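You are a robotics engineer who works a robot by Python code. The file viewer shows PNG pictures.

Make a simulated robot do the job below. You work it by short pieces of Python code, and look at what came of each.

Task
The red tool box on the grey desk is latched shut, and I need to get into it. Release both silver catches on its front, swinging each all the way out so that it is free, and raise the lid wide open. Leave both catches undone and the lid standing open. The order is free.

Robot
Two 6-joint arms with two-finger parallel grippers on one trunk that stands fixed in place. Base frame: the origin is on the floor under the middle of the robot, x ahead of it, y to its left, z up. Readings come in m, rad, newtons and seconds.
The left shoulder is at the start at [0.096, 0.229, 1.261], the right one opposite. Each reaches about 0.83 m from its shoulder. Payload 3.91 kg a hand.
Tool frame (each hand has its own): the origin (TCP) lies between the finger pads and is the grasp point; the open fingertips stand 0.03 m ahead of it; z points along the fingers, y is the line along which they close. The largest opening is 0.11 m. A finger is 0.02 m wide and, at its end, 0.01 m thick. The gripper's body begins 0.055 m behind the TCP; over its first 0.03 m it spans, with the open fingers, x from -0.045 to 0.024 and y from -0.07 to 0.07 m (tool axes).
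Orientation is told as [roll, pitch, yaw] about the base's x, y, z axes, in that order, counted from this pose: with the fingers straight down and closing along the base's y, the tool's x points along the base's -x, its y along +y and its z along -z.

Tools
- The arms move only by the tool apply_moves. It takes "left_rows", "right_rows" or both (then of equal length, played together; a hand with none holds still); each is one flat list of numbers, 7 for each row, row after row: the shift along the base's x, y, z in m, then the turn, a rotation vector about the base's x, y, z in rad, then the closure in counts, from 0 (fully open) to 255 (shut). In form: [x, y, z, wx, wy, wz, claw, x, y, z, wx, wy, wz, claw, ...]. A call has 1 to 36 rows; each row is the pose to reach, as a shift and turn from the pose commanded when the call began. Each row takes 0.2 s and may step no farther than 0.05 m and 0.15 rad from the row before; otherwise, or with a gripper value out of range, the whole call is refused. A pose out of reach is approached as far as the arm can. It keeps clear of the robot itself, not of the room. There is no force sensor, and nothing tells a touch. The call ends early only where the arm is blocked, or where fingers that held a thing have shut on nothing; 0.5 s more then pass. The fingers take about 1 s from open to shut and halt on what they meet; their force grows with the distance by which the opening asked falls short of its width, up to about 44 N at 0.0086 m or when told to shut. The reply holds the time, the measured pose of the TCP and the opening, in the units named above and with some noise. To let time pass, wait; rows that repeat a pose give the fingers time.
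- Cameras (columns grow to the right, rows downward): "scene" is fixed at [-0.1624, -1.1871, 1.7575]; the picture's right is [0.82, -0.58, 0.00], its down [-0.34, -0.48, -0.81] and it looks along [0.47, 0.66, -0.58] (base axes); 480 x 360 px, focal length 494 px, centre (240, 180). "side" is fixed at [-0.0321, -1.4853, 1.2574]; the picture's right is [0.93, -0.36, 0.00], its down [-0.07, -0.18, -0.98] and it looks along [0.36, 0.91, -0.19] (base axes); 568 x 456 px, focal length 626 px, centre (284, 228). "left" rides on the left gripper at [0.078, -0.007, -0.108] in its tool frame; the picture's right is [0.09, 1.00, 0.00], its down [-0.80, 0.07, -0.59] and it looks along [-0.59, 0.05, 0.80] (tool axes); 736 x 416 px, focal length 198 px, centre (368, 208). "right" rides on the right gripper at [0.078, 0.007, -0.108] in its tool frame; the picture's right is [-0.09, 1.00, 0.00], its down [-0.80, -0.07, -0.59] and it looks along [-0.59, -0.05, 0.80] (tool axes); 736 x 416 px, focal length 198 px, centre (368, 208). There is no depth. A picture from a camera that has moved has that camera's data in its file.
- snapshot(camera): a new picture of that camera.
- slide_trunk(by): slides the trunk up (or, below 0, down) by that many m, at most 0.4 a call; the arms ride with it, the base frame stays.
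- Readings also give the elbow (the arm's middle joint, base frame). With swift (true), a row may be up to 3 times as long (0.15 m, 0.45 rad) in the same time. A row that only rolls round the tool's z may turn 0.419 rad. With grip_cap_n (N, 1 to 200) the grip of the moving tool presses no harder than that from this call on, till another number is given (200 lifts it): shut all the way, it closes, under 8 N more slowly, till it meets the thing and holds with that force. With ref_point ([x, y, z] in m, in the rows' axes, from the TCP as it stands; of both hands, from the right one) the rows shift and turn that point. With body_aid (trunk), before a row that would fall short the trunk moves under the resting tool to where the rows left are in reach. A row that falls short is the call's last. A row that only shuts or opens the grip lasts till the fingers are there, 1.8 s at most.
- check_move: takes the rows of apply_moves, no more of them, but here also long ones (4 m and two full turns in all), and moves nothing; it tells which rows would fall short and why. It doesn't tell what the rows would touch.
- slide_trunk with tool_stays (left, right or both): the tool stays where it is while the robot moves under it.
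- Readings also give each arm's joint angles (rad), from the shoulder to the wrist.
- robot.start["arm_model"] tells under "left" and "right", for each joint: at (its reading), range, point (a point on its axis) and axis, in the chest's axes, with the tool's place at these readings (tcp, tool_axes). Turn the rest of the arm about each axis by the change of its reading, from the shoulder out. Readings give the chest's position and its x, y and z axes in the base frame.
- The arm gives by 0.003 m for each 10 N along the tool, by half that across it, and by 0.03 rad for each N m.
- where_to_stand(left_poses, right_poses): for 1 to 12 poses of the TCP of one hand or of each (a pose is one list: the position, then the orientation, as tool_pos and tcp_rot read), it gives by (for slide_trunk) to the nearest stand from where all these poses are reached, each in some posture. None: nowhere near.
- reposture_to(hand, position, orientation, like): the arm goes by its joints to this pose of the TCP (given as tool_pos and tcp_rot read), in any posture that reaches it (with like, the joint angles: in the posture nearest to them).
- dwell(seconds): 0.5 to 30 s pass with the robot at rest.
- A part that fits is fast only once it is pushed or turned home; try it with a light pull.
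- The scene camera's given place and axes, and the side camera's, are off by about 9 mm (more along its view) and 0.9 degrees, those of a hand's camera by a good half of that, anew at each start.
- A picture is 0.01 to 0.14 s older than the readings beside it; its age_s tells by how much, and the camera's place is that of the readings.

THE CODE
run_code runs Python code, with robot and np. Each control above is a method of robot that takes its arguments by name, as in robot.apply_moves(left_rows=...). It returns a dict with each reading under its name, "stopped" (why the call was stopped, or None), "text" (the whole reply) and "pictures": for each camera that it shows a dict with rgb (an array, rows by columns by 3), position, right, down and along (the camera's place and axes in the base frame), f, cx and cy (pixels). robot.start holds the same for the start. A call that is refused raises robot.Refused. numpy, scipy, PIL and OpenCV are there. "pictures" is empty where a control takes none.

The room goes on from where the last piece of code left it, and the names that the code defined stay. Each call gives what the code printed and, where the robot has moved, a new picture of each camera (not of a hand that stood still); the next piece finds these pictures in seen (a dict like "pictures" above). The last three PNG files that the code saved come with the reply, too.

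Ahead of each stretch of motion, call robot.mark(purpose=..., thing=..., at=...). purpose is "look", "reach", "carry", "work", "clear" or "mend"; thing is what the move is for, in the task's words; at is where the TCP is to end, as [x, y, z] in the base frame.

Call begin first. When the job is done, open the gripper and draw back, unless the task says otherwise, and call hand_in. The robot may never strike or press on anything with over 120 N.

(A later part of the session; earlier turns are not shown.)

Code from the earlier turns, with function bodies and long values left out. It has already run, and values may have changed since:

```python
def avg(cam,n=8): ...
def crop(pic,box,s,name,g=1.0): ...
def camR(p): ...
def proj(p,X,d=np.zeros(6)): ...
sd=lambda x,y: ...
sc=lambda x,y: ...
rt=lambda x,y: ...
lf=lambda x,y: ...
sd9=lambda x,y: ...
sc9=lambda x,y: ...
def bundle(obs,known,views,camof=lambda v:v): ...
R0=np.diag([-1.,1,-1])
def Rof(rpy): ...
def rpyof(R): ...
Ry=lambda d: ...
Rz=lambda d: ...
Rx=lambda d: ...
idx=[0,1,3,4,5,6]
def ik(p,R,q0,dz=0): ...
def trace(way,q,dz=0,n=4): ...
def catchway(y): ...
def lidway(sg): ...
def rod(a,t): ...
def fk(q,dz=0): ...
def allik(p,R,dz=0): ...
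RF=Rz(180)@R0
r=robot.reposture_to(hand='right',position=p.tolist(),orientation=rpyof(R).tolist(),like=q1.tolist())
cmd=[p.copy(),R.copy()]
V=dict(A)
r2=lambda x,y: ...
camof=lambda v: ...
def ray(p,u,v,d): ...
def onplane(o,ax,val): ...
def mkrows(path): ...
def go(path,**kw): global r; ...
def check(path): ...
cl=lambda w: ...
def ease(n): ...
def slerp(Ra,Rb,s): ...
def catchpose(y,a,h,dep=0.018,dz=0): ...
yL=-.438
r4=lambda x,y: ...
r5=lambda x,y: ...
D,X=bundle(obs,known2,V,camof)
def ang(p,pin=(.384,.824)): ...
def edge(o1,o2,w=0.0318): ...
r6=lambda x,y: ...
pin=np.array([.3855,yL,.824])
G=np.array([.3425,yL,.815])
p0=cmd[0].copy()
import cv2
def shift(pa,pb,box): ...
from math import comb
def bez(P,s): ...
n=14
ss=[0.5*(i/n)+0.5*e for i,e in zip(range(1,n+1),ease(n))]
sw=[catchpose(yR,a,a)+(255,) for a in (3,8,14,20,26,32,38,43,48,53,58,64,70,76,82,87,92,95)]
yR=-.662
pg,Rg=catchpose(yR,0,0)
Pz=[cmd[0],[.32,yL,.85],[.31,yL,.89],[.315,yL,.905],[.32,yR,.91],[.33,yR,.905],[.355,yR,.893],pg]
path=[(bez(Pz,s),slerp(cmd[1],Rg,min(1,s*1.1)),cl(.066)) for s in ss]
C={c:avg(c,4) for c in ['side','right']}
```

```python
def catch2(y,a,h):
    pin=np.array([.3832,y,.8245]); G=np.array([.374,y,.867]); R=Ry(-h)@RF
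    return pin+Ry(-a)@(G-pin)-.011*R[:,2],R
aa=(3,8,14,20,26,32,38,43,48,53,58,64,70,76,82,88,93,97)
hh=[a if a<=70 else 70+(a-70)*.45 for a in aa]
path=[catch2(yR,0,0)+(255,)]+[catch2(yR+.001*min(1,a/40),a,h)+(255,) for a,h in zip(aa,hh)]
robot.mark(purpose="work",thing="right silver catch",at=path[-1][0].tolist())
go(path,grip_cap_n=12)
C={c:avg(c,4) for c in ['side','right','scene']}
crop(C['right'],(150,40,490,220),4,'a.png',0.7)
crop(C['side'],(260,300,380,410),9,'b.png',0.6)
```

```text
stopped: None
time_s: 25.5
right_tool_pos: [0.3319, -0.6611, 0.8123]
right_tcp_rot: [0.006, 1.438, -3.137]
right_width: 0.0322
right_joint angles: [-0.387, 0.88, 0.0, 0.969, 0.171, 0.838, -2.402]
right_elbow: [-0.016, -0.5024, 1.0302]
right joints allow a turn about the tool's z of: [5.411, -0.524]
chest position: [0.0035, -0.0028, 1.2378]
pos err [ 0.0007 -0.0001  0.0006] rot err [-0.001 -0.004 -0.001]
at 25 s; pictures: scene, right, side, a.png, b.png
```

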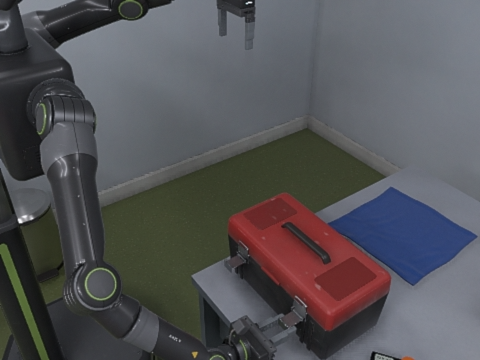

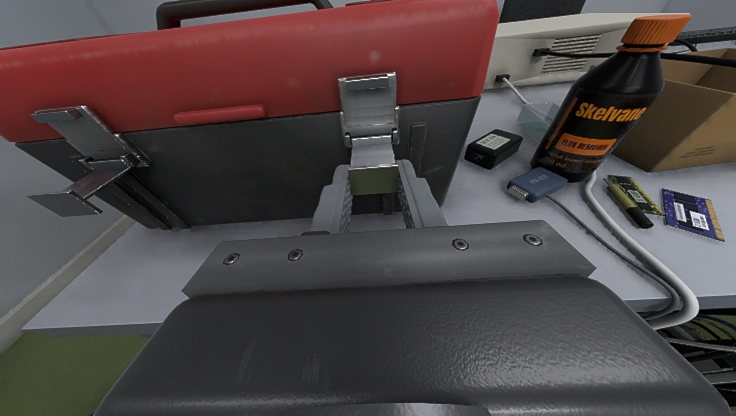

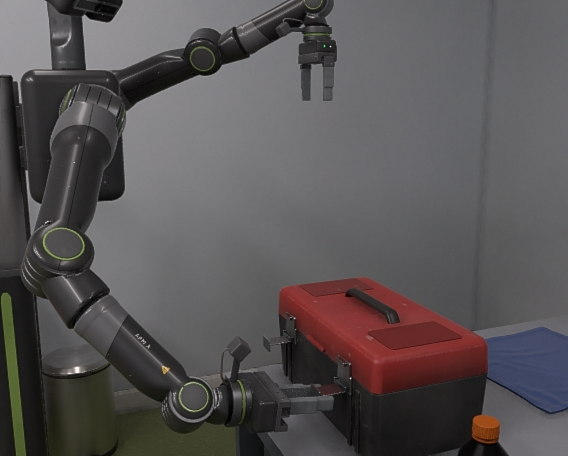

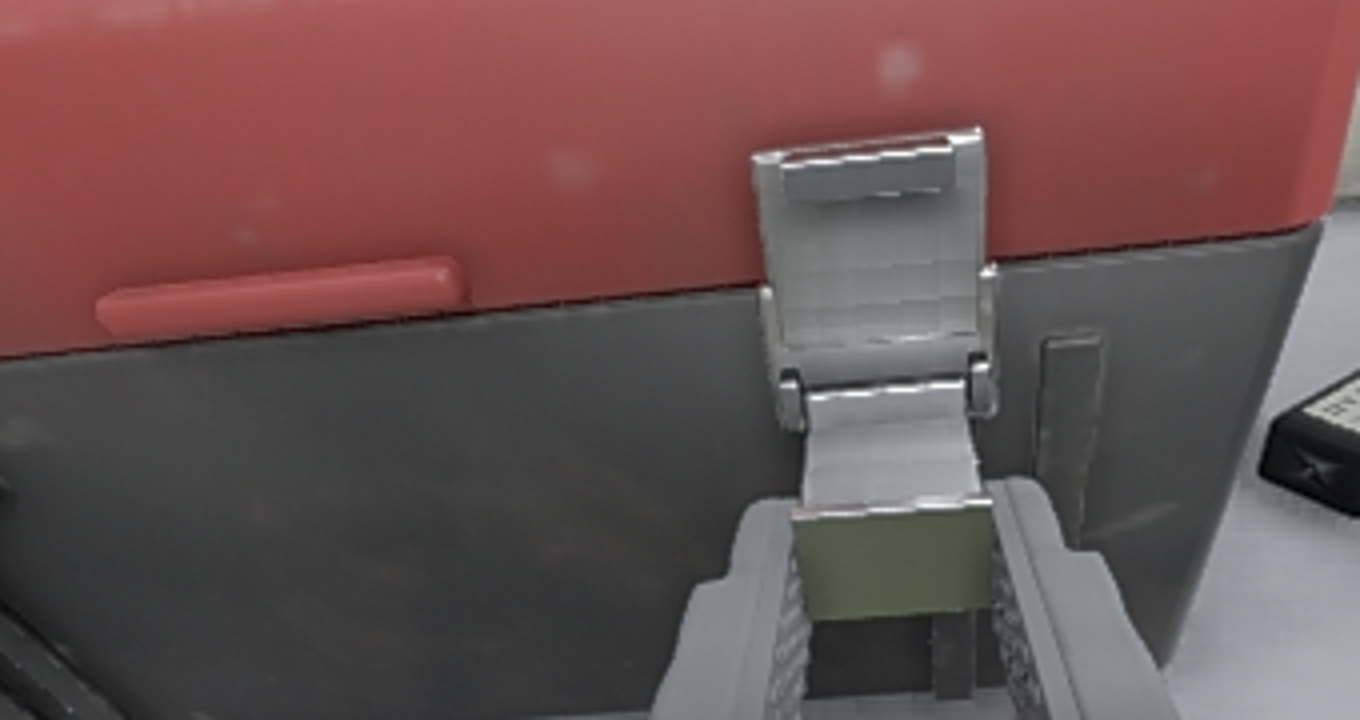

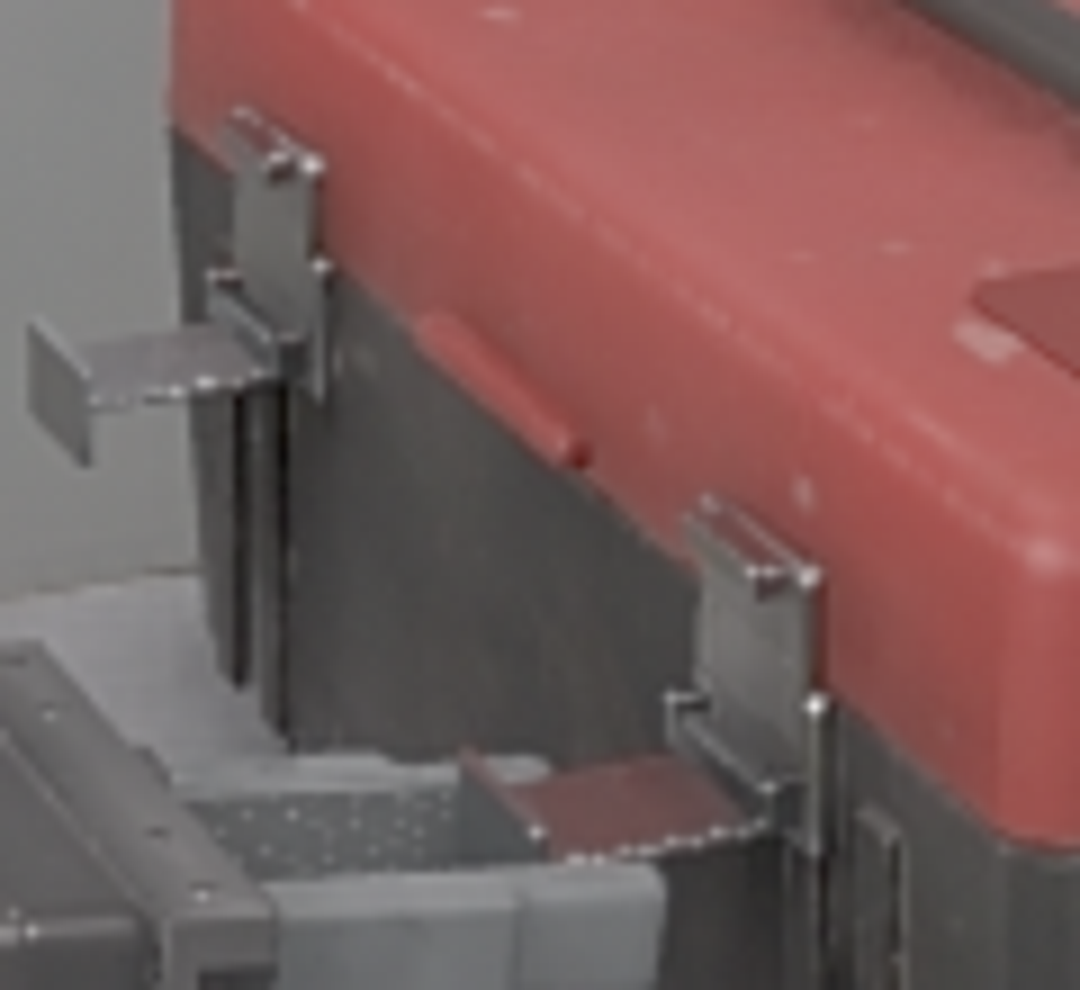

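```python
V['right8']=C['right']; V['side8']=C['side']; V['scene8']=C['scene']
r8=lambda x,y:('right8',150+x/4,40+y/4); s8=lambda x,y:('side8',260+x/9,300+y/9)
def tri(*oo):
    Aa=np.zeros((3,3)); b=np.zeros(3)
    for o in oo:
        c,d=ray(V[o[0]],o[1],o[2],D[camof(o[0])]); d/=np.linalg.norm(d); Pm=np.eye(3)-np.outer(d,d); Aa+=Pm; b+=Pm@c
    x=np.linalg.solve(Aa,b); return x.round(4),[np.linalg.norm(proj(V[o[0]],x,D[camof(o[0])])-o[1:]).round(1) for o in oo]
for n,a,b in [('tab',r8(812,621),r8(990,608)),('hook',r8(793,517),r8(993,500))]:
    e=edge(a,b); print(n,e,ang(e,(.3832,.8245)))
print('hook l',tri(r8(793,517),s8(463,752)))
print('spots',tri(r8(572,167),s8(655,422)),tri(r8(898,68),s8(803,492)),tri(r8(245,236),s8(523,330)))
print('keeper',tri(r8(975,133),s8(808,574)),'lip r',tri(r8(443,275),s8(570,447)))
for x in (.396,.398,.40): print('seam',onplane(r8(560,305),0,x),onplane(r5(1000,234),0,x),onplane(s8(640,520),0,x))
print(onplane(r8(300,325),0,.3905))
HX,HZ=.602,.844
def lidpose(th,phi,psi,ut,vt,w,y):
    R=Ry(phi)@Rz(psi)@Ry(-90)@Rz(90)@R0
    tip=np.array([HX,y,HZ])+Ry(th)@[-ut,0,vt]
    return tip-R@[0,w/2,.03],R
print(lidpose(0,0,0,.205,0,.07,-.54))
for y in (-.535,-.56):
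  for PS in ([0,0,15,28,28,15,0,-10],[0,0,8,14,14,8,0,-10],[0,0,0,3,3,0,-5,-12]):
    print(y,PS); q=np.array([-.48,.83,0,1.54,.5,.5,-1.2])
    for th in (0,7,14,21,28,35,42,50,60,70,80,90,100,110):
        T=[0,7,17,30,45,65,90,110]
        phi=np.interp(th,T,[3,5,10,20,35,52,70,76]); psi=np.interp(th,T,PS); ut=np.interp(th,T,[.205,.205,.19,.18,.175,.17,.16,.155])
        p,R=lidpose(th,phi,psi,ut,max(0,(.2-ut)*np.tan(np.radians(th-phi))),.07,y); q,e=ik(p,R,q); print('  ',th,round(phi),round(psi),q[idx].round(2),round(e,4))
```

```text
tab [ 0.3439 -0.6615  0.8039] (117.7, 0.0444)
hook [ 0.3438 -0.6617  0.826 ] (87.8, 0.0394)
hook l (array([ 0.3412, -0.6462,  0.8272]), [0.7, 0.3])
spots (array([ 0.395 , -0.611 ,  0.8663]), [1.0, 0.3]) (array([ 0.3955, -0.6679,  0.8747]), [1.2, 0.4]) (array([ 0.3984, -0.5462,  0.8605]), [1.2, 0.4])
keeper (array([ 0.3904, -0.6799,  0.8655]), [1.4, 0.5]) lip r (array([ 0.3911, -0.5831,  0.8522]), [1.7, 0.6])
seam [ 0.396  -0.6001  0.8445] [ 0.396  -0.5028  0.8426] [ 0.396  -0.603   0.8435]
seam [ 0.398  -0.5993  0.8438] [ 0.398  -0.504   0.8404] [ 0.398  -0.5989  0.8416]
seam [ 0.4    -0.5985  0.8432] [ 0.4    -0.5053  0.8381] [ 0.4    -0.5948  0.8396]
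[ 0.3905 -0.5521  0.8473]
(array([ 0.367, -0.54 ,  0.879]), array([[-0., -0.,  1.],
       [-1.,  0.,  0.],
       [-0., -1., -0.]]))
-0.535 [0, 0, 15, 28, 28, 15, 0, -10]
   0 3 0 [-0.56  0.86  1.61  0.63  0.47 -1.35] 0.0
   7 5 0 [-0.61  0.96  1.71  0.86  0.42 -1.5 ] 0.0
   14 8 10 [-0.59  1.12  1.67  0.52  0.45 -1.03] 0.0
   21 13 19 [-0.55  1.24  1.61  0.23  0.52 -0.63] 0.0
   28 18 26 [-0.47  1.32  1.54 -0.06  0.61 -0.24] 0.0
   35 25 28 [-0.39  1.38  1.52 -0.28  0.64  0.08] 0.0
   42 32 28 [-0.29  1.41  1.5  -0.56  0.68  0.44] 0.0
   50 39 25 [-0.14  1.41  1.51 -0.92  0.74  0.85] 0.0
   60 48 18 [ 0.1   1.33  1.51 -1.4   0.97  1.29] 0.0
   70 56 12 [ 0.37  1.18  1.44 -1.75  1.29  1.47] 0.0
   80 63 6 [ 0.6   1.01  1.3  -2.06  1.54  1.48] 0.0
   90 70 0 [ 0.8   0.86  1.1  -2.37  1.67  1.41] 0.0
   100 73 -5 [ 0.94  0.76  0.87 -2.6   1.63  1.33] 0.0
   110 76 -10 [ 1.12  0.66  0.52 -2.82  1.47  1.27] 0.0
-0.535 [0, 0, 8, 14, 14, 8, 0, -10]
   0 3 0 [-0.56  0.86  1.61  0.63  0.47 -1.35] 0.0
   7 5 0 [-0.61  0.96  1.71  0.86  0.42 -1.5 ] 0.0
   14 8 6 [-0.61  1.1   1.73  0.79  0.38 -1.31] 0.0
   21 13 10 [-0.61  1.24  1.74  0.72  0.34 -1.11] 0.0
   28 18 13 [-0.59  1.37  1.74  0.56  0.29 -0.83] 0.0
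   35 25 14 [-0.56  1.49  1.75  0.29  0.22 -0.41] 0.0
   42 32 14 [-0.46  1.55  1.74 -0.57  0.22  0.54] 0.0
   50 39 12 [-0.26  1.51  1.71 -1.29  0.46  1.29] 0.0
   60 48 10 [ 0.06  1.35  1.64 -1.65  0.9   1.54] 0.0
   70 56 6 [ 0.35  1.17  1.51 -1.88  1.29  1.57] 0.0
   80 63 3 [ 0.59  1.    1.34 -2.12  1.54  1.52] 0.0
   90 70 0 [ 0.8   0.86  1.1  -2.37  1.67  1.41] 0.0
   100 73 -5 [ 0.94  0.76  0.87 -2.6   1.63  1.33] 0.0
   110 76 -10 [ 1.12  0.66  0.52 -2.82  1.47  1.27] 0.0
-0.535 [0, 0, 0, 3, 3, 0, -5, -12]
   0 3 0 [-0.56  0.86  1.61  0.63  0.47 -1.35] 0.0
   7 5 0 [-0.61  0.96  1.71  0.86  0.42 -1.5 ] 0.0
   14 8 0 [-0.62  1.07  1.8   1.17  0.34 -1.72] 0.0
   21 13 1 [-0.62  1.21  1.86  1.52  0.28 -1.94] 0.0
   28 18 3 [-0.61  1.36  1.88  1.83  0.23 -2.11] 0.0
   35 25 3 [-0.59  1.51  1.9   2.37  0.17 -2.49] 0.0
   42 32 3 [-0.59  1.68  1.89  2.86  0.13 -2.8 ] 0.0073
   50 39 2 [-0.91  2.21  1.81  2.02  0.33 -1.49] 0.0
   60 48 1 [-0.91  2.39  1.7   1.63  0.19 -0.91] 0.0
   70 56 -1 [-0.98  2.57  1.53  0.73  0.22  0.16] 0.0026
   80 63 -3 [-0.97  2.57  1.45  0.47  0.31  0.42] 0.0441
   90 70 -5 [-0.98  2.57  1.4   0.4   0.36  0.48] 0.0881
   100 73 -8 [-1.    2.57  1.39  0.48  0.34  0.39] 0.1269
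   110 76 -12 [-1.02  2.57  1.38  0.6   0.32  0.26] 0.167
-0.56 [0, 0, 15, 28, 28, 15, 0, -10]
   0 3 0 [-0.55  0.9   1.54  0.59  0.52 -1.26] 0.0
   7 5 0 [-0.6   1.    1.64  0.79  0.47 -1.38] 0.0
   14 8 10 [-0.58  1.14  1.58  0.45  0.51 -0.94] 0.0
   21 13 19 [-0.53  1.25  1.51  0.17  0.59 -0.56] 0.0
   28 18 26 [-0.43  1.31  1.43 -0.1   0.7  -0.21] 0.0
   35 25 28 [-0.35  1.37  1.42 -0.3   0.73  0.09] 0.0
   42 32 28 [-0.25  1.39  1.4  -0.56  0.77  0.41] 0.0
   50 39 25 [-0.11  1.4   1.41 -0.89  0.82  0.78] 0.0
   60 48 18 [ 0.12  1.33  1.41 -1.34  1.    1.19] 0.0
   70 56 12 [ 0.38  1.19  1.34 -1.72  1.29  1.38] 0.0
   80 63 6 [ 0.62  1.03  1.21 -2.04  1.52  1.4 ] 0.0
   90 70 0 [ 0.82  0.89  1.   -2.36  1.63  1.34] 0.0
   100 73 -5 [ 0.98  0.78  0.76 -2.59  1.58  1.26] 0.0
   110 76 -10 [ 1.23  0.69  0.27 -2.83  1.34  1.18] 0.0
-0.56 [0, 0, 8, 14, 14, 8, 0, -10]
   0 3 0 [-0.55  0.9   1.54  0.59  0.52 -1.26] 0.0
   7 5 0 [-0.6   1.    1.64  0.79  0.47 -1.38] 0.0
   14 8 6 [-0.6   1.13  1.65  0.69  0.44 -1.18] 0.0
   21 13 10 [-0.6   1.26  1.66  0.59  0.4  -0.96] 0.0
   28 18 13 [-0.58  1.38  1.65  0.43  0.36 -0.68] 0.0
   35 25 14 [-0.54  1.49  1.66  0.17  0.3  -0.29] 0.0
   42 32 14 [-0.45  1.54  1.65 -0.46  0.3   0.43] 0.0
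   50 39 12 [-0.25  1.51  1.62 -1.14  0.5   1.12] 0.0
   60 48 10 [ 0.07  1.36  1.55 -1.57  0.9   1.44] 0.0
   70 56 6 [ 0.36  1.19  1.43 -1.84  1.28  1.49] 0.0
   80 63 3 [ 0.61  1.03  1.25 -2.09  1.52  1.44] 0.0
   90 70 0 [ 0.82  0.89  1.   -2.36  1.63  1.34] 0.0
   100 73 -5 [ 0.98  0.78  0.76 -2.59  1.58  1.26] 0.0
   110 76 -10 [ 1.23  0.69  0.27 -2.83  1.34  1.18] 0.0
-0.56 [0, 0, 0, 3, 3, 0, -5, -12]
   0 3 0 [-0.55  0.9   1.54  0.59  0.52 -1.26] 0.0
   7 5 0 [-0.6   1.    1.64  0.79  0.47 -1.38] 0.0
   14 8 0 [-0.61  1.11  1.72  1.04  0.38 -1.54] 0.0
   21 13 1 [-0.62  1.24  1.78  1.29  0.31 -1.68] 0.0
   28 18 3 [-0.62  1.39  1.8   1.49  0.24 -1.73] 0.0
   35 25 3 [-0.61  1.53  1.82  1.85  0.15 -1.94] 0.0
   42 32 3 [-0.57  1.66  1.81  2.86  0.05 -2.82] 0.0042
   50 39 2 [-0.93  2.19  1.73  1.78  0.32 -1.26] 0.0
   60 48 1 [-0.94  2.37  1.62  1.3   0.22 -0.6 ] 0.0
   70 56 -1 [-1.02  2.55  1.44  0.65  0.29  0.23] 0.0
   80 63 -3 [-1.02  2.57  1.36  0.45  0.37  0.44] 0.0383
   90 70 -5 [-1.03  2.57  1.32  0.4   0.41  0.48] 0.0829
   100 73 -8 [-1.04  2.57  1.32  0.47  0.38  0.4 ] 0.1218
   110 76 -12 [-1.06  2.57  1.32  0.58  0.35  0.28] 0.162
at 25 s; pictures: none, as the robot has not moved
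```

```python
W=.072; YL=-.55
pg,Rg=lidpose(0,2,0,HX-.389,-.011,W,YL); print(pg)
Pz=[cmd[0],[.295,-.661,.825],[.28,-.655,.85],[.285,-.58,.875],[.30,YL,.872],[.335,YL,.871],pg]
n=16
ss=[0.5*(i/n)+0.5*e for i,e in zip(range(1,n+1),ease(n))]
rr=np.r_[0,.02,.07,np.linspace(.155,.92,10),.975,1,1]
path=[(bez(Pz,s),slerp(cmd[1],Rg,k),cl(W)) for s,k in zip(ss,rr)]
def fingerpts(p,R,w):
    P_=[[x,sg*(w/2+t),z] for x in(-.011,0,.011) for sg in(-1,1) for t in(0,.015) for z in np.linspace(-.055,.03,10)]
    P_+=[[x,y,-.055] for x in np.linspace(-.045,.024,4) for y in np.linspace(-.07,.07,8)]
    return np.array(P_)@R.T+p
def dbox(P_,a,b): return np.linalg.norm(np.maximum(0,np.maximum(np.array(a)-P_,P_-np.array(b))),axis=1).min().round(3)
dm=[]
for p,R,c in path:
    F=fingerpts(p,R,W); d=(dbox(F,[.337,-.678,.803],[.39,-.645,.83]),dbox(F,[.337,-.455,.803],[.39,-.42,.83])); dm.append(min(d)); print(p.round(3),d,F[:,2].min().round(3))
t=robot.check_move(right_rows=mkrows(path))['text']; print(t)
assert min(dm)>.012 and 'every row' in t
robot.mark(purpose="clear",thing="right silver catch",at=cmd[0].tolist())
go([(cmd[0],cmd[1],cl(W))])
assert r['right_width']>.065
robot.mark(purpose="reach",thing="lid of the red tool box",at=pg.tolist())
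go(path)
C={c:avg(c,4) for c in ['side','right','scene']}
crop(C['right'],(290,90,500,240),5,'a.png',0.7)
crop(C['side'],(260,290,360,390),9,'b.png',0.6)
```

```text
[ 0.36027466 -0.55        0.87002505]
[ 0.324 -0.661  0.815] (0.019, 0.151) 0.778
[ 0.316 -0.66   0.819] (0.017, 0.153) 0.78
[ 0.307 -0.657  0.825] (0.014, 0.15) 0.78
[ 0.3   -0.651  0.832] (0.01, 0.144) 0.779
[ 0.295 -0.642  0.84 ] (0.013, 0.136) 0.779
[ 0.292 -0.629  0.849] (0.016, 0.128) 0.781
[ 0.292 -0.613  0.856] (0.016, 0.119) 0.784
[ 0.295 -0.596  0.862] (0.015, 0.113) 0.786
[ 0.301 -0.581  0.867] (0.026, 0.109) 0.788
[ 0.309 -0.568  0.869] (0.042, 0.106) 0.79
[ 0.318 -0.56   0.871] (0.056, 0.103) 0.792
[ 0.328 -0.554  0.871] (0.067, 0.091) 0.795
[ 0.338 -0.551  0.871] (0.076, 0.079) 0.798
[ 0.347 -0.55   0.871] (0.082, 0.07) 0.801
[ 0.355 -0.55   0.87 ] (0.081, 0.063) 0.802
[ 0.36 -0.55  0.87] (0.078, 0.06) 0.802
every row is in reach
Traceback (most recent call last):
  File "code23", line 18, in <module>
    assert min(dm)>.012 and 'every row' in t
           ^^^^^^^^^^^^^^^^^^^^^^^^^^^^^^^^^
AssertionError
at 25 s; pictures: scene, side
```

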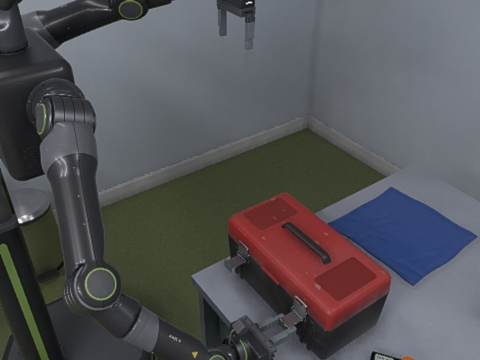

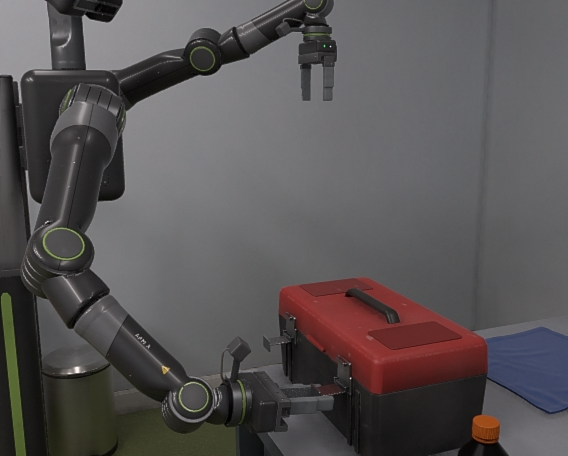

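```python
Pz=[cmd[0],[.283,-.661,.825],[.275,-.661,.85],[.28,-.58,.875],[.30,YL,.872],[.335,YL,.871],pg]
path=[(bez(Pz,s),slerp(cmd[1],Rg,k),cl(W)) for s,k in zip(ss,rr)]
dm=[dbox(fingerpts(p,R,W),[.337,-.678,.803],[.39,-.645,.83]) for p,R,c in path]; print(dm)
t=robot.check_move(right_rows=mkrows(path))['text']; print(t)
assert min(dm)>.012 and 'every row' in t
robot.mark(purpose="clear",thing="right silver catch",at=cmd[0].tolist())
go([(cmd[0],cmd[1],cl(W))])
assert r['right_width']>.065
robot.mark(purpose="reach",thing="lid of the red tool box",at=pg.tolist())
go(path)
C={c:avg(c,4) for c in ['side','right','scene']}
crop(C['right'],(290,90,500,240),5,'a.png',0.7)
crop(C['side'],(260,290,360,390),9,'b.png',0.6)
```

```text
[0.019, 0.018, 0.016, 0.017, 0.019, 0.022, 0.021, 0.018, 0.026, 0.042, 0.056, 0.067, 0.076, 0.082, 0.081, 0.078]
every row is in reach
stopped: None
time_s: 26.4
right_tool_pos: [0.3311, -0.6611, 0.8112]
right_tcp_rot: [-0.001, 1.435, 3.137]
right_width: 0.0721
right_joint angles: [-0.387, 0.876, 0.0, 0.967, 0.169, 0.84, -2.402]
right_elbow: [-0.0157, -0.5021, 1.0275]
right joints allow a turn about the tool's z of: [5.411, -0.524]
chest position: [0.0034, -0.0033, 1.2358]
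pos err [-0.0001 -0.0001 -0.0005] rot err [ 0.    -0.001 -0.004]
stopped: None
time_s: 29.9
right_tool_pos: [0.3609, -0.5497, 0.869]
right_tcp_rot: [-1.538, -0.002, 1.572]
right_width: 0.0721
right_joint angles: [-0.557, 0.852, 0.0, 1.541, 0.557, 0.553, -1.276]
right_elbow: [-0.0663, -0.4895, 1.0448]
right joints allow a turn about the tool's z of: [4.189, -1.745]
chest position: [0.0034, -0.0031, 1.2359]
pos err [ 0.0006  0.0003 -0.001 ] rot err [ 0.002 -0.002  0.001]
at 30 s; pictures: scene, right, side, a.png, b.png
```

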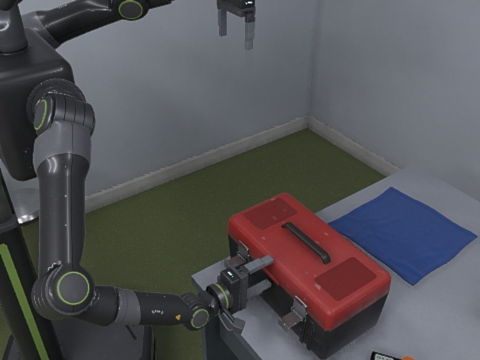

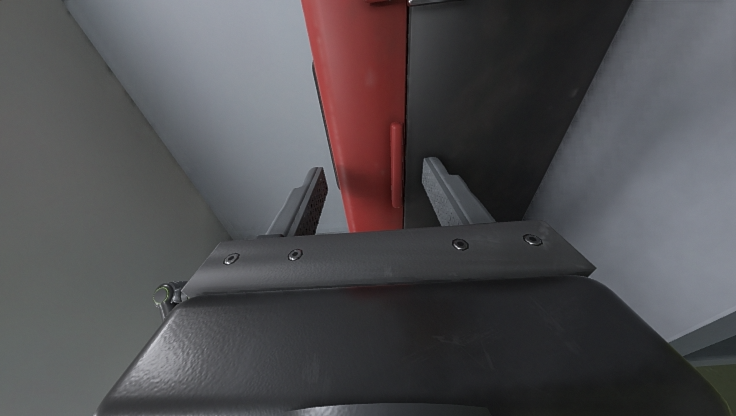

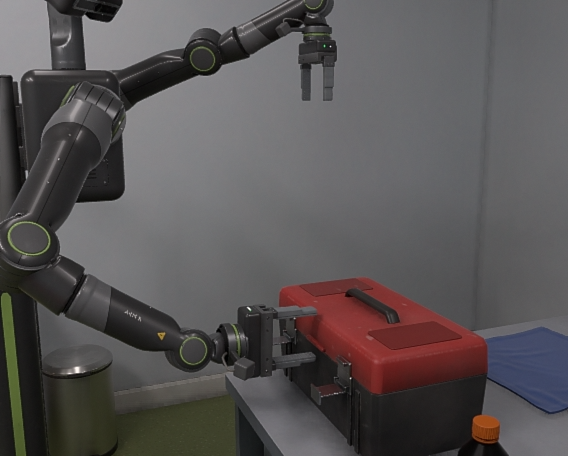

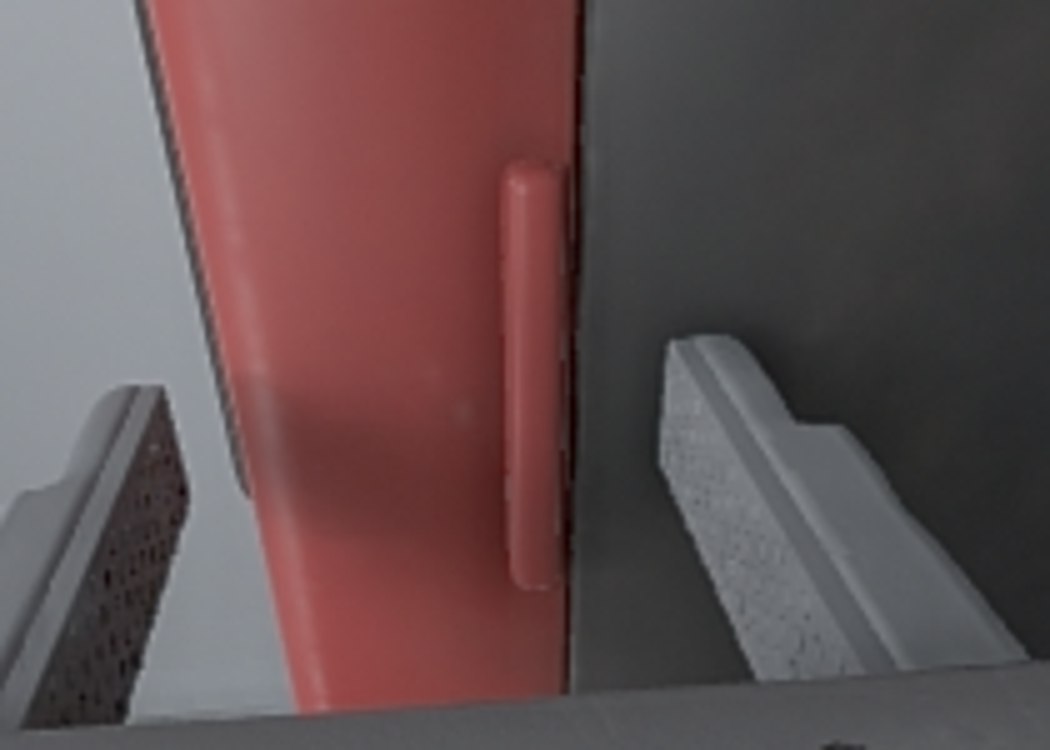

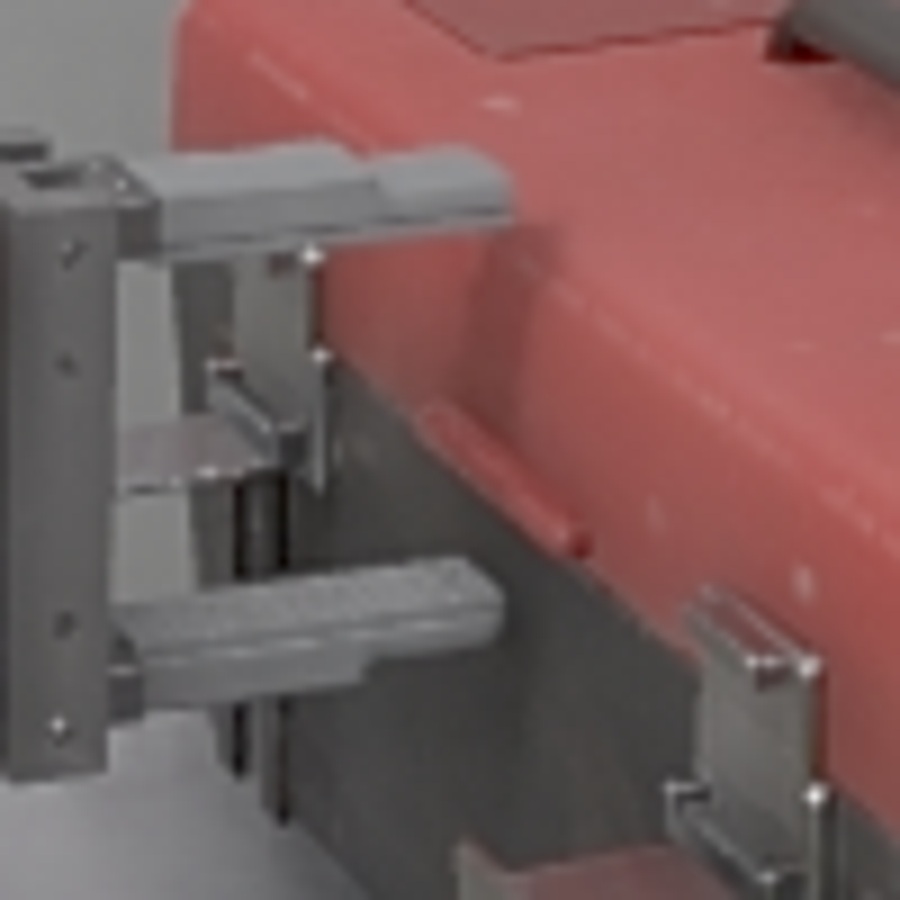

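```python
V['right9']=C['right']; V['side9']=C['side']; V['scene9']=C['scene']
r9=lambda x,y:('right9',290+x/5,90+y/5); s9=lambda x,y:('side9',260+x/9,290+y/9)
print('tip',tri(r9(668,342),s9(503,596)),tri(r9(659,466),s9(462,558)))
print('lip',tri(r9(527,172),s9(568,545)),tri(r9(532,588),s9(420,417)))
print('spot',tri(r9(463,407),r8(245,236)),tri(('right9',370.5,79),s9(655,511),r8(572,167)))
print('seam',onplane(r9(579,380),0,.396), onplane(s9(640,610),2,onplane(r9(579,380),0,.396)[2]))
from scipy.interpolate import PchipInterpolator as PI
T=[0,6.5,12,20,30,45,65,90,110]
fphi=PI(T,[2,6,9,14,21,35,53,71,75]); fpsi=PI(T,[0,0,4,12,20,22,12,0,-9]); fut=PI(T,[.207,.206,.192,.182,.176,.172,.168,.16,.152])
fy=PI([0,45,110],[YL,YL,-.535])
def lid(th,w=None):
    w=W if w is None else w
    phi,psi,ut=float(fphi(th)),float(fpsi(th)),float(fut(th))
    return lidpose(th,phi,psi,ut,max(0,(.202-ut)*np.tan(np.radians(th-phi))),w,float(fy(th)))+(cl(w),)
check([lid(t) for t in [0,3,6.5,9,12,16]+list(range(20,111,5))])
```

```text
tip (array([ 0.3876, -0.5608,  0.8315]), [0.1, 0.0]) (array([ 0.3883, -0.5402,  0.8311]), [0.0, 0.0])
lip (array([ 0.3897, -0.5853,  0.8508]), [0.5, 0.2]) (array([ 0.3899, -0.5172,  0.8511]), [0.6, 0.3])
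spot (array([ 0.3929, -0.5505,  0.8615]), [1.3, 1.8]) (array([ 0.3953, -0.6108,  0.8658]), [1.5, 0.1, 1.6])
seam [ 0.396  -0.5522  0.8424] [ 0.3972 -0.6006  0.8424]
every row is in reach
at 30 s; pictures: scene, side
```

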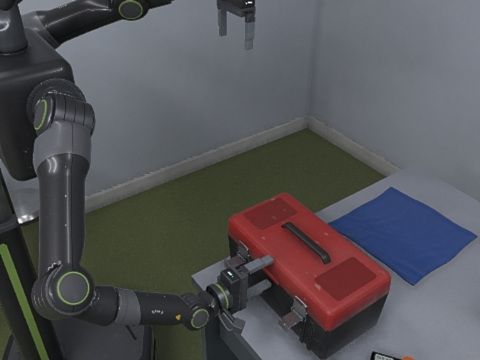

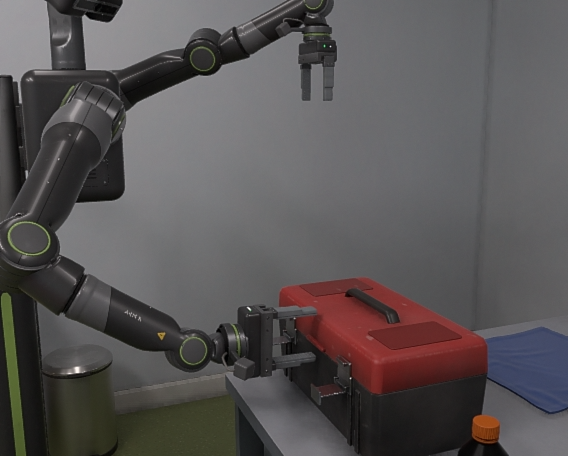

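```python
fut=PI(T,[.206,.2045,.192,.182,.176,.172,.168,.16,.152])
path=[lidpose(0,2,0,.209,-.010,W,YL)+(cl(W),),lidpose(0,2,0,.2062,-.006,W,YL)+(cl(W),)]+[lid(t) for t in (0,1.5,3.3,5.2,7)]
robot.mark(purpose="work",thing="lid of the red tool box",at=path[-1][0].tolist())
go(path)
C={c:avg(c,4) for c in ['side','right','scene']}
crop(C['right'],(290,90,500,240),5,'a.png',0.7)
crop(C['side'],(240,265,500,420),5,'b.png',0.6)
```

```text
stopped: None
time_s: 31.6
right_tool_pos: [0.372, -0.55, 0.9075]
right_tcp_rot: [-1.457, 0.0, 1.573]
right_width: 0.0725
right_joint angles: [-0.62, 1.0, 0.0, 1.702, 0.876, 0.421, -1.48]
right_elbow: [-0.0635, -0.5161, 1.0889]
right joints allow a turn about the tool's z of: [4.363, -1.571]
chest position: [0.0039, -0.0051, 1.2366]
pos err [-0.0015  0.     -0.0004] rot err [-0.     0.004  0.001]
at 32 s; pictures: scene, right, side, a.png, b.png
```

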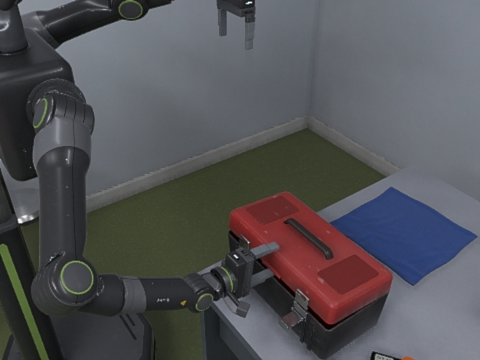

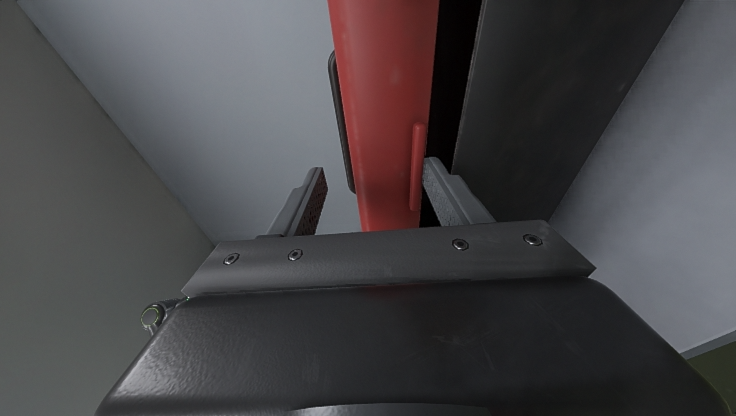

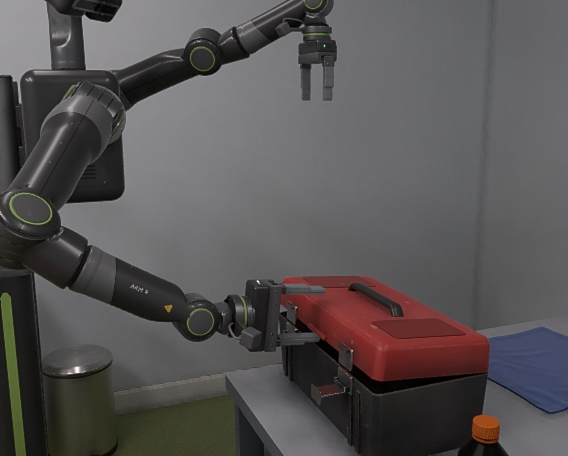

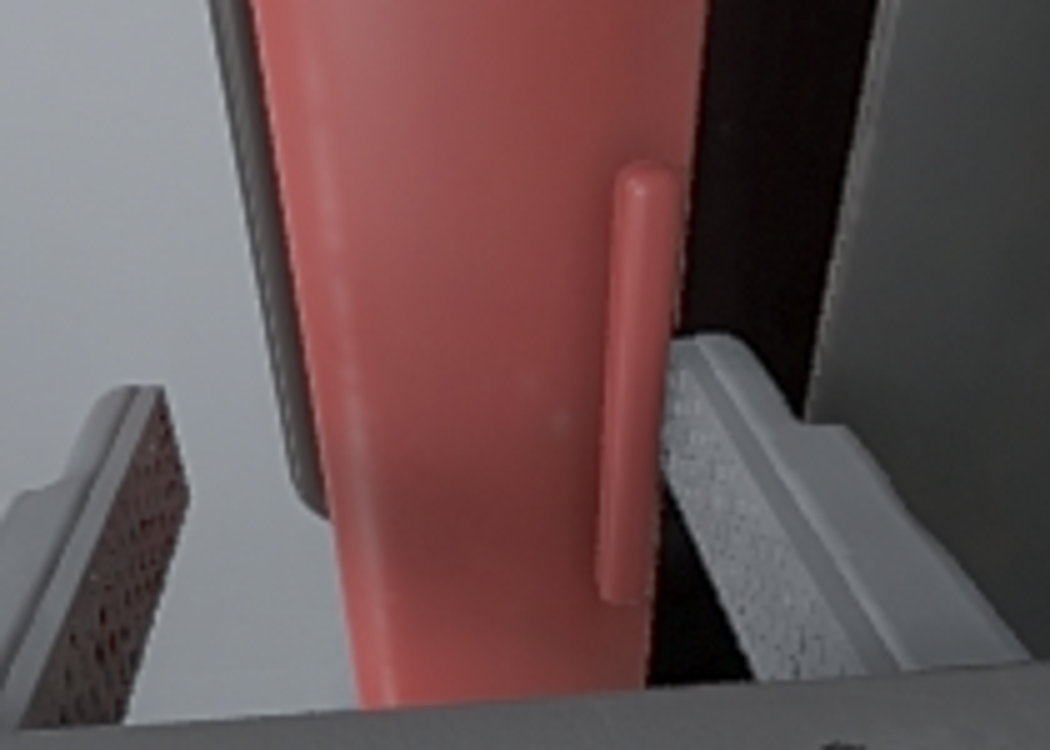

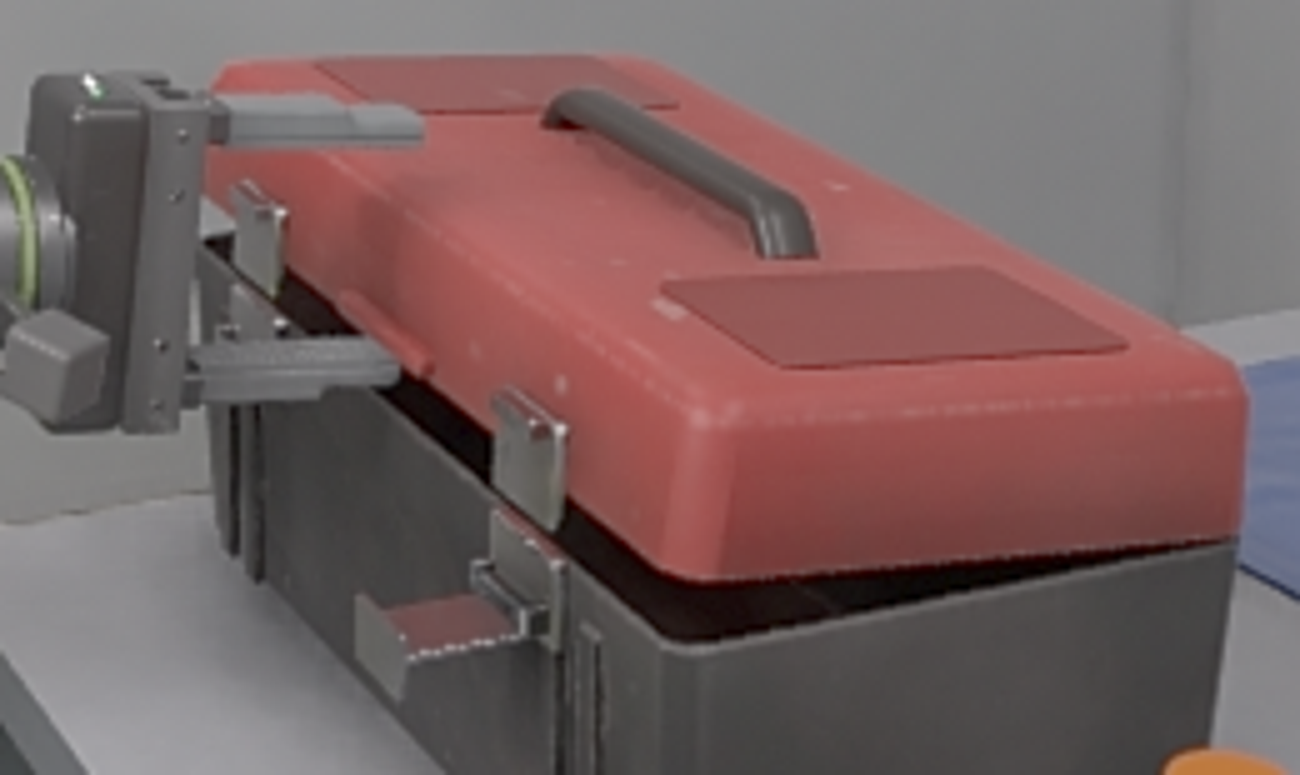

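```python
V['right10']=C['right']; V['side10']=C['side']; V['scene10']=C['scene']
def lp(th,phi,psi,s,y=YL,w=W,uE=.2125):
    R=Ry(phi)@Rz(psi)@Ry(-90)@Rz(90)@R0
    E=np.array([HX,y,HZ])+Ry(th)@[-uE,0,0]
    c=np.cos(np.radians(psi)); sc_=s-.01*abs(np.sin(np.radians(psi)))
    tip=E+R[:,2]*sc_/c
    return tip-R@[0,w/2,.03],R,cl(w)
qn=np.array(r['right_joint angles'])
for pm,pm2 in ((10,22),(15,25),(20,28)):
    K=[(7,7,0,.007),(7.3,12,pm*.35,.007),(7.6,17,pm*.7,.007),(7.9,22,pm*.9,.007),(8.2,27,pm,.007),(8.5,32,pm,.0075),(8.8,36.5,pm,.009),(9.5,37.5,pm,.013),(12,37.5,pm,.017),(16,37.5,pm+2,.022),(21,37.5,(pm+pm2)/2,.028),(27,38,pm2,.033),(34,39,pm2,.038),(42,41,pm2,.042),(50,45,pm2-2,.045),(60,51,16,.048),(70,58,10,.05),(80,65,5,.052),(90,71,0,.056),(100,74,-5,.06),(110,75,-9,.066)]
    q=qn; print(pm,pm2)
    for k in K:
        p,R,_=lp(*k); q,e=ik(p,R,q); print('  ',np.round(k,3),q[idx].round(2),round(e,4))
```

```text
10 22
   [7.    7.    0.    0.007] [-0.62  1.01  1.69  0.87  0.41 -1.46] 0.0
   [ 7.3   12.     3.5    0.007] [-0.63  1.09  1.7   0.77  0.35 -1.3 ] 0.0
   [ 7.6   17.     7.     0.007] [-0.64  1.17  1.7   0.59  0.31 -1.05] 0.0
   [ 7.9   22.     9.     0.007] [-0.64  1.23  1.7   0.42  0.27 -0.82] 0.0
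   [ 8.2   27.    10.     0.007] [-0.64  1.29  1.71  0.2   0.22 -0.53] 0.0
   [ 8.5   32.    10.     0.008] [-0.63  1.34  1.73 -0.18  0.17 -0.1 ] 0.0
   [ 8.8   36.5   10.     0.009] [-0.61  1.37  1.74 -0.72  0.18  0.49] 0.0
   [ 9.5   37.5   10.     0.013] [-0.59  1.37  1.73 -0.9   0.19  0.68] 0.0
   [12.    37.5   10.     0.017] [-0.58  1.39  1.74 -0.92  0.19  0.72] 0.0
   [16.    37.5   12.     0.022] [-0.57  1.42  1.73 -0.76  0.23  0.6 ] 0.0
   [21.    37.5   16.     0.028] [-0.53  1.45  1.68 -0.63  0.33  0.5 ] 0.0
   [27.    38.    22.     0.033] [-0.44  1.44  1.61 -0.61  0.51  0.5 ] 0.0
   [34.    39.    22.     0.038] [-0.38  1.46  1.6  -0.72  0.54  0.65] 0.0
   [42.    41.    22.     0.042] [-0.26  1.45  1.58 -0.91  0.63  0.87] 0.0
   [50.    45.    20.     0.045] [-0.09  1.41  1.56 -1.19  0.78  1.14] 0.0
   [60.    51.    16.     0.048] [ 0.16  1.29  1.5  -1.51  1.06  1.37] 0.0
   [70.   58.   10.    0.05] [ 0.42  1.14  1.4  -1.83  1.36  1.48] 0.0
   [80.    65.     5.     0.052] [ 0.65  0.99  1.23 -2.11  1.58  1.44] 0.0
   [90.    71.     0.     0.056] [ 0.85  0.86  0.99 -2.39  1.66  1.34] 0.0
   [100.    74.    -5.     0.06] [ 1.02  0.76  0.71 -2.63  1.57  1.25] 0.0
   [110.     75.     -9.      0.066] [ 1.3   0.69  0.12 -2.83  1.24  1.14] 0.0031
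15 25
   [7.    7.    0.    0.007] [-0.62  1.01  1.69  0.87  0.41 -1.46] 0.0
   [ 7.3   12.     5.25   0.007] [-0.63  1.1   1.68  0.66  0.38 -1.19] 0.0
   [ 7.6   17.    10.5    0.007] [-0.63  1.17  1.65  0.38  0.38 -0.84] 0.0
   [ 7.9   22.    13.5    0.007] [-0.62  1.24  1.64  0.17  0.37 -0.57] 0.0
   [ 8.2   27.    15.     0.007] [-0.61  1.29  1.64 -0.03  0.35 -0.31] 0.0
   [ 8.5   32.    15.     0.008] [-0.6   1.33  1.66 -0.25  0.32 -0.03] 0.0
   [ 8.8   36.5   15.     0.009] [-0.58  1.36  1.66 -0.53  0.32  0.3 ] 0.0
   [ 9.5   37.5   15.     0.013] [-0.56  1.36  1.66 -0.65  0.33  0.42] 0.0
   [12.    37.5   15.     0.017] [-0.56  1.38  1.67 -0.65  0.32  0.44] 0.0
   [16.    37.5   17.     0.022] [-0.54  1.4   1.66 -0.6   0.37  0.42] 0.0
   [21.    37.5   20.     0.028] [-0.49  1.42  1.63 -0.58  0.45  0.43] 0.0
   [27.    38.    25.     0.033] [-0.41  1.42  1.56 -0.61  0.6   0.48] 0.0
   [34.    39.    25.     0.038] [-0.34  1.44  1.56 -0.7   0.63  0.61] 0.0
   [42.    41.    25.     0.042] [-0.23  1.43  1.54 -0.87  0.71  0.81] 0.0
   [50.    45.    23.     0.045] [-0.07  1.38  1.52 -1.13  0.84  1.07] 0.0
   [60.    51.    16.     0.048] [ 0.16  1.29  1.5  -1.51  1.06  1.37] 0.0
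   [70.   58.   10.    0.05] [ 0.42  1.14  1.4  -1.83  1.36  1.48] 0.0
   [80.    65.     5.     0.052] [ 0.65  0.99  1.23 -2.11  1.58  1.44] 0.0
   [90.    71.     0.     0.056] [ 0.85  0.86  0.99 -2.39  1.66  1.34] 0.0
   [100.    74.    -5.     0.06] [ 1.02  0.76  0.71 -2.63  1.57  1.25] 0.0
   [110.     75.     -9.      0.066] [ 1.3   0.69  0.12 -2.83  1.24  1.14] 0.0031
20 28
   [7.    7.    0.    0.007] [-0.62  1.01  1.69  0.87  0.41 -1.46] 0.0
   [ 7.3   12.     7.     0.007] [-0.62  1.1   1.66  0.57  0.4  -1.08] 0.0
   [ 7.6   17.    14.     0.007] [-0.61  1.18  1.6   0.23  0.46 -0.68] 0.0
   [ 7.9   22.    18.     0.007] [-0.59  1.23  1.57  0.01  0.49 -0.41] 0.0
   [ 8.2   27.    20.     0.007] [-0.57  1.28  1.56 -0.16  0.5  -0.19] 0.0
   [ 8.5   32.    20.     0.008] [-0.56  1.32  1.58 -0.32  0.47  0.03] 0.0
   [ 8.8   36.5   20.     0.009] [-0.54  1.34  1.59 -0.5   0.48  0.25] 0.0
   [ 9.5   37.5   20.     0.013] [-0.52  1.34  1.59 -0.58  0.48  0.34] 0.0
   [12.    37.5   20.     0.017] [-0.51  1.36  1.6  -0.58  0.47  0.36] 0.0
   [16.    37.5   22.     0.022] [-0.49  1.37  1.58 -0.57  0.52  0.37] 0.0
   [21.    37.5   24.     0.028] [-0.45  1.39  1.57 -0.58  0.57  0.41] 0.0
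   [27.    38.    28.     0.033] [-0.37  1.39  1.52 -0.61  0.69  0.47] 0.0
   [34.    39.    28.     0.038] [-0.3   1.41  1.52 -0.69  0.71  0.59] 0.0
   [42.    41.    28.     0.042] [-0.19  1.4   1.5  -0.84  0.79  0.77] 0.0
   [50.    45.    26.     0.045] [-0.04  1.36  1.47 -1.08  0.9   1.01] 0.0
   [60.    51.    16.     0.048] [ 0.16  1.29  1.5  -1.51  1.06  1.37] 0.0
   [70.   58.   10.    0.05] [ 0.42  1.14  1.4  -1.83  1.36  1.48] 0.0
   [80.    65.     5.     0.052] [ 0.65  0.99  1.23 -2.11  1.58  1.44] 0.0
   [90.    71.     0.     0.056] [ 0.85  0.86  0.99 -2.39  1.66  1.34] 0.0
   [100.    74.    -5.     0.06] [ 1.02  0.76  0.71 -2.63  1.57  1.25] 0.0
   [110.     75.     -9.      0.066] [ 1.3   0.69  0.12 -2.83  1.24  1.14] 0.0031
at 32 s; pictures: none, as the robot has not moved
```

```python
K=[(7.1,9,2,.007),(7.3,12.5,5,.007),(7.5,16.5,8.5,.007),(7.7,20.5,11,.007),(7.9,24.5,12.5,.007),(8.1,28,13,.0072),(8.3,31.5,13,.0076),(8.5,34.5,13,.0082),(8.8,36.5,13,.0095),(9.5,37.3,13,.012),(10.8,37.5,13.5,.015)]
path=[lp(*k) for k in K]
print(path[0][0]-cmd[0]); check(path)
robot.mark(purpose="work",thing="lid of the red tool box",at=path[-1][0].tolist())
go(path)
C={c:avg(c,4) for c in ['side','right','scene']}
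crop(C['right'],(290,90,500,240),5,'a.png',0.7)
crop(C['side'],(240,250,500,420),5,'b.png',0.6)
```

```text
[ 0.00017484 -0.00078399  0.00153073]
every row is in reach
stopped: None
time_s: 34.3
right_tool_pos: [0.4016, -0.5556, 0.9215]
right_tcp_rot: [-0.926, -0.146, 1.761]
right_width: 0.0724
right_joint angles: [-0.585, 1.391, 0.0, 1.709, -0.667, 0.267, 0.459]
right_elbow: [0.0072, -0.5742, 1.189]
right joints allow a turn about the tool's z of: [2.443, -3.491]
chest position: [0.0043, -0.0055, 1.2365]
pos err [-0.0005 -0.0016 -0.0009] rot err [0.003 0.004 0.003]
at 34 s; pictures: scene, right, side, a.png, b.png
```

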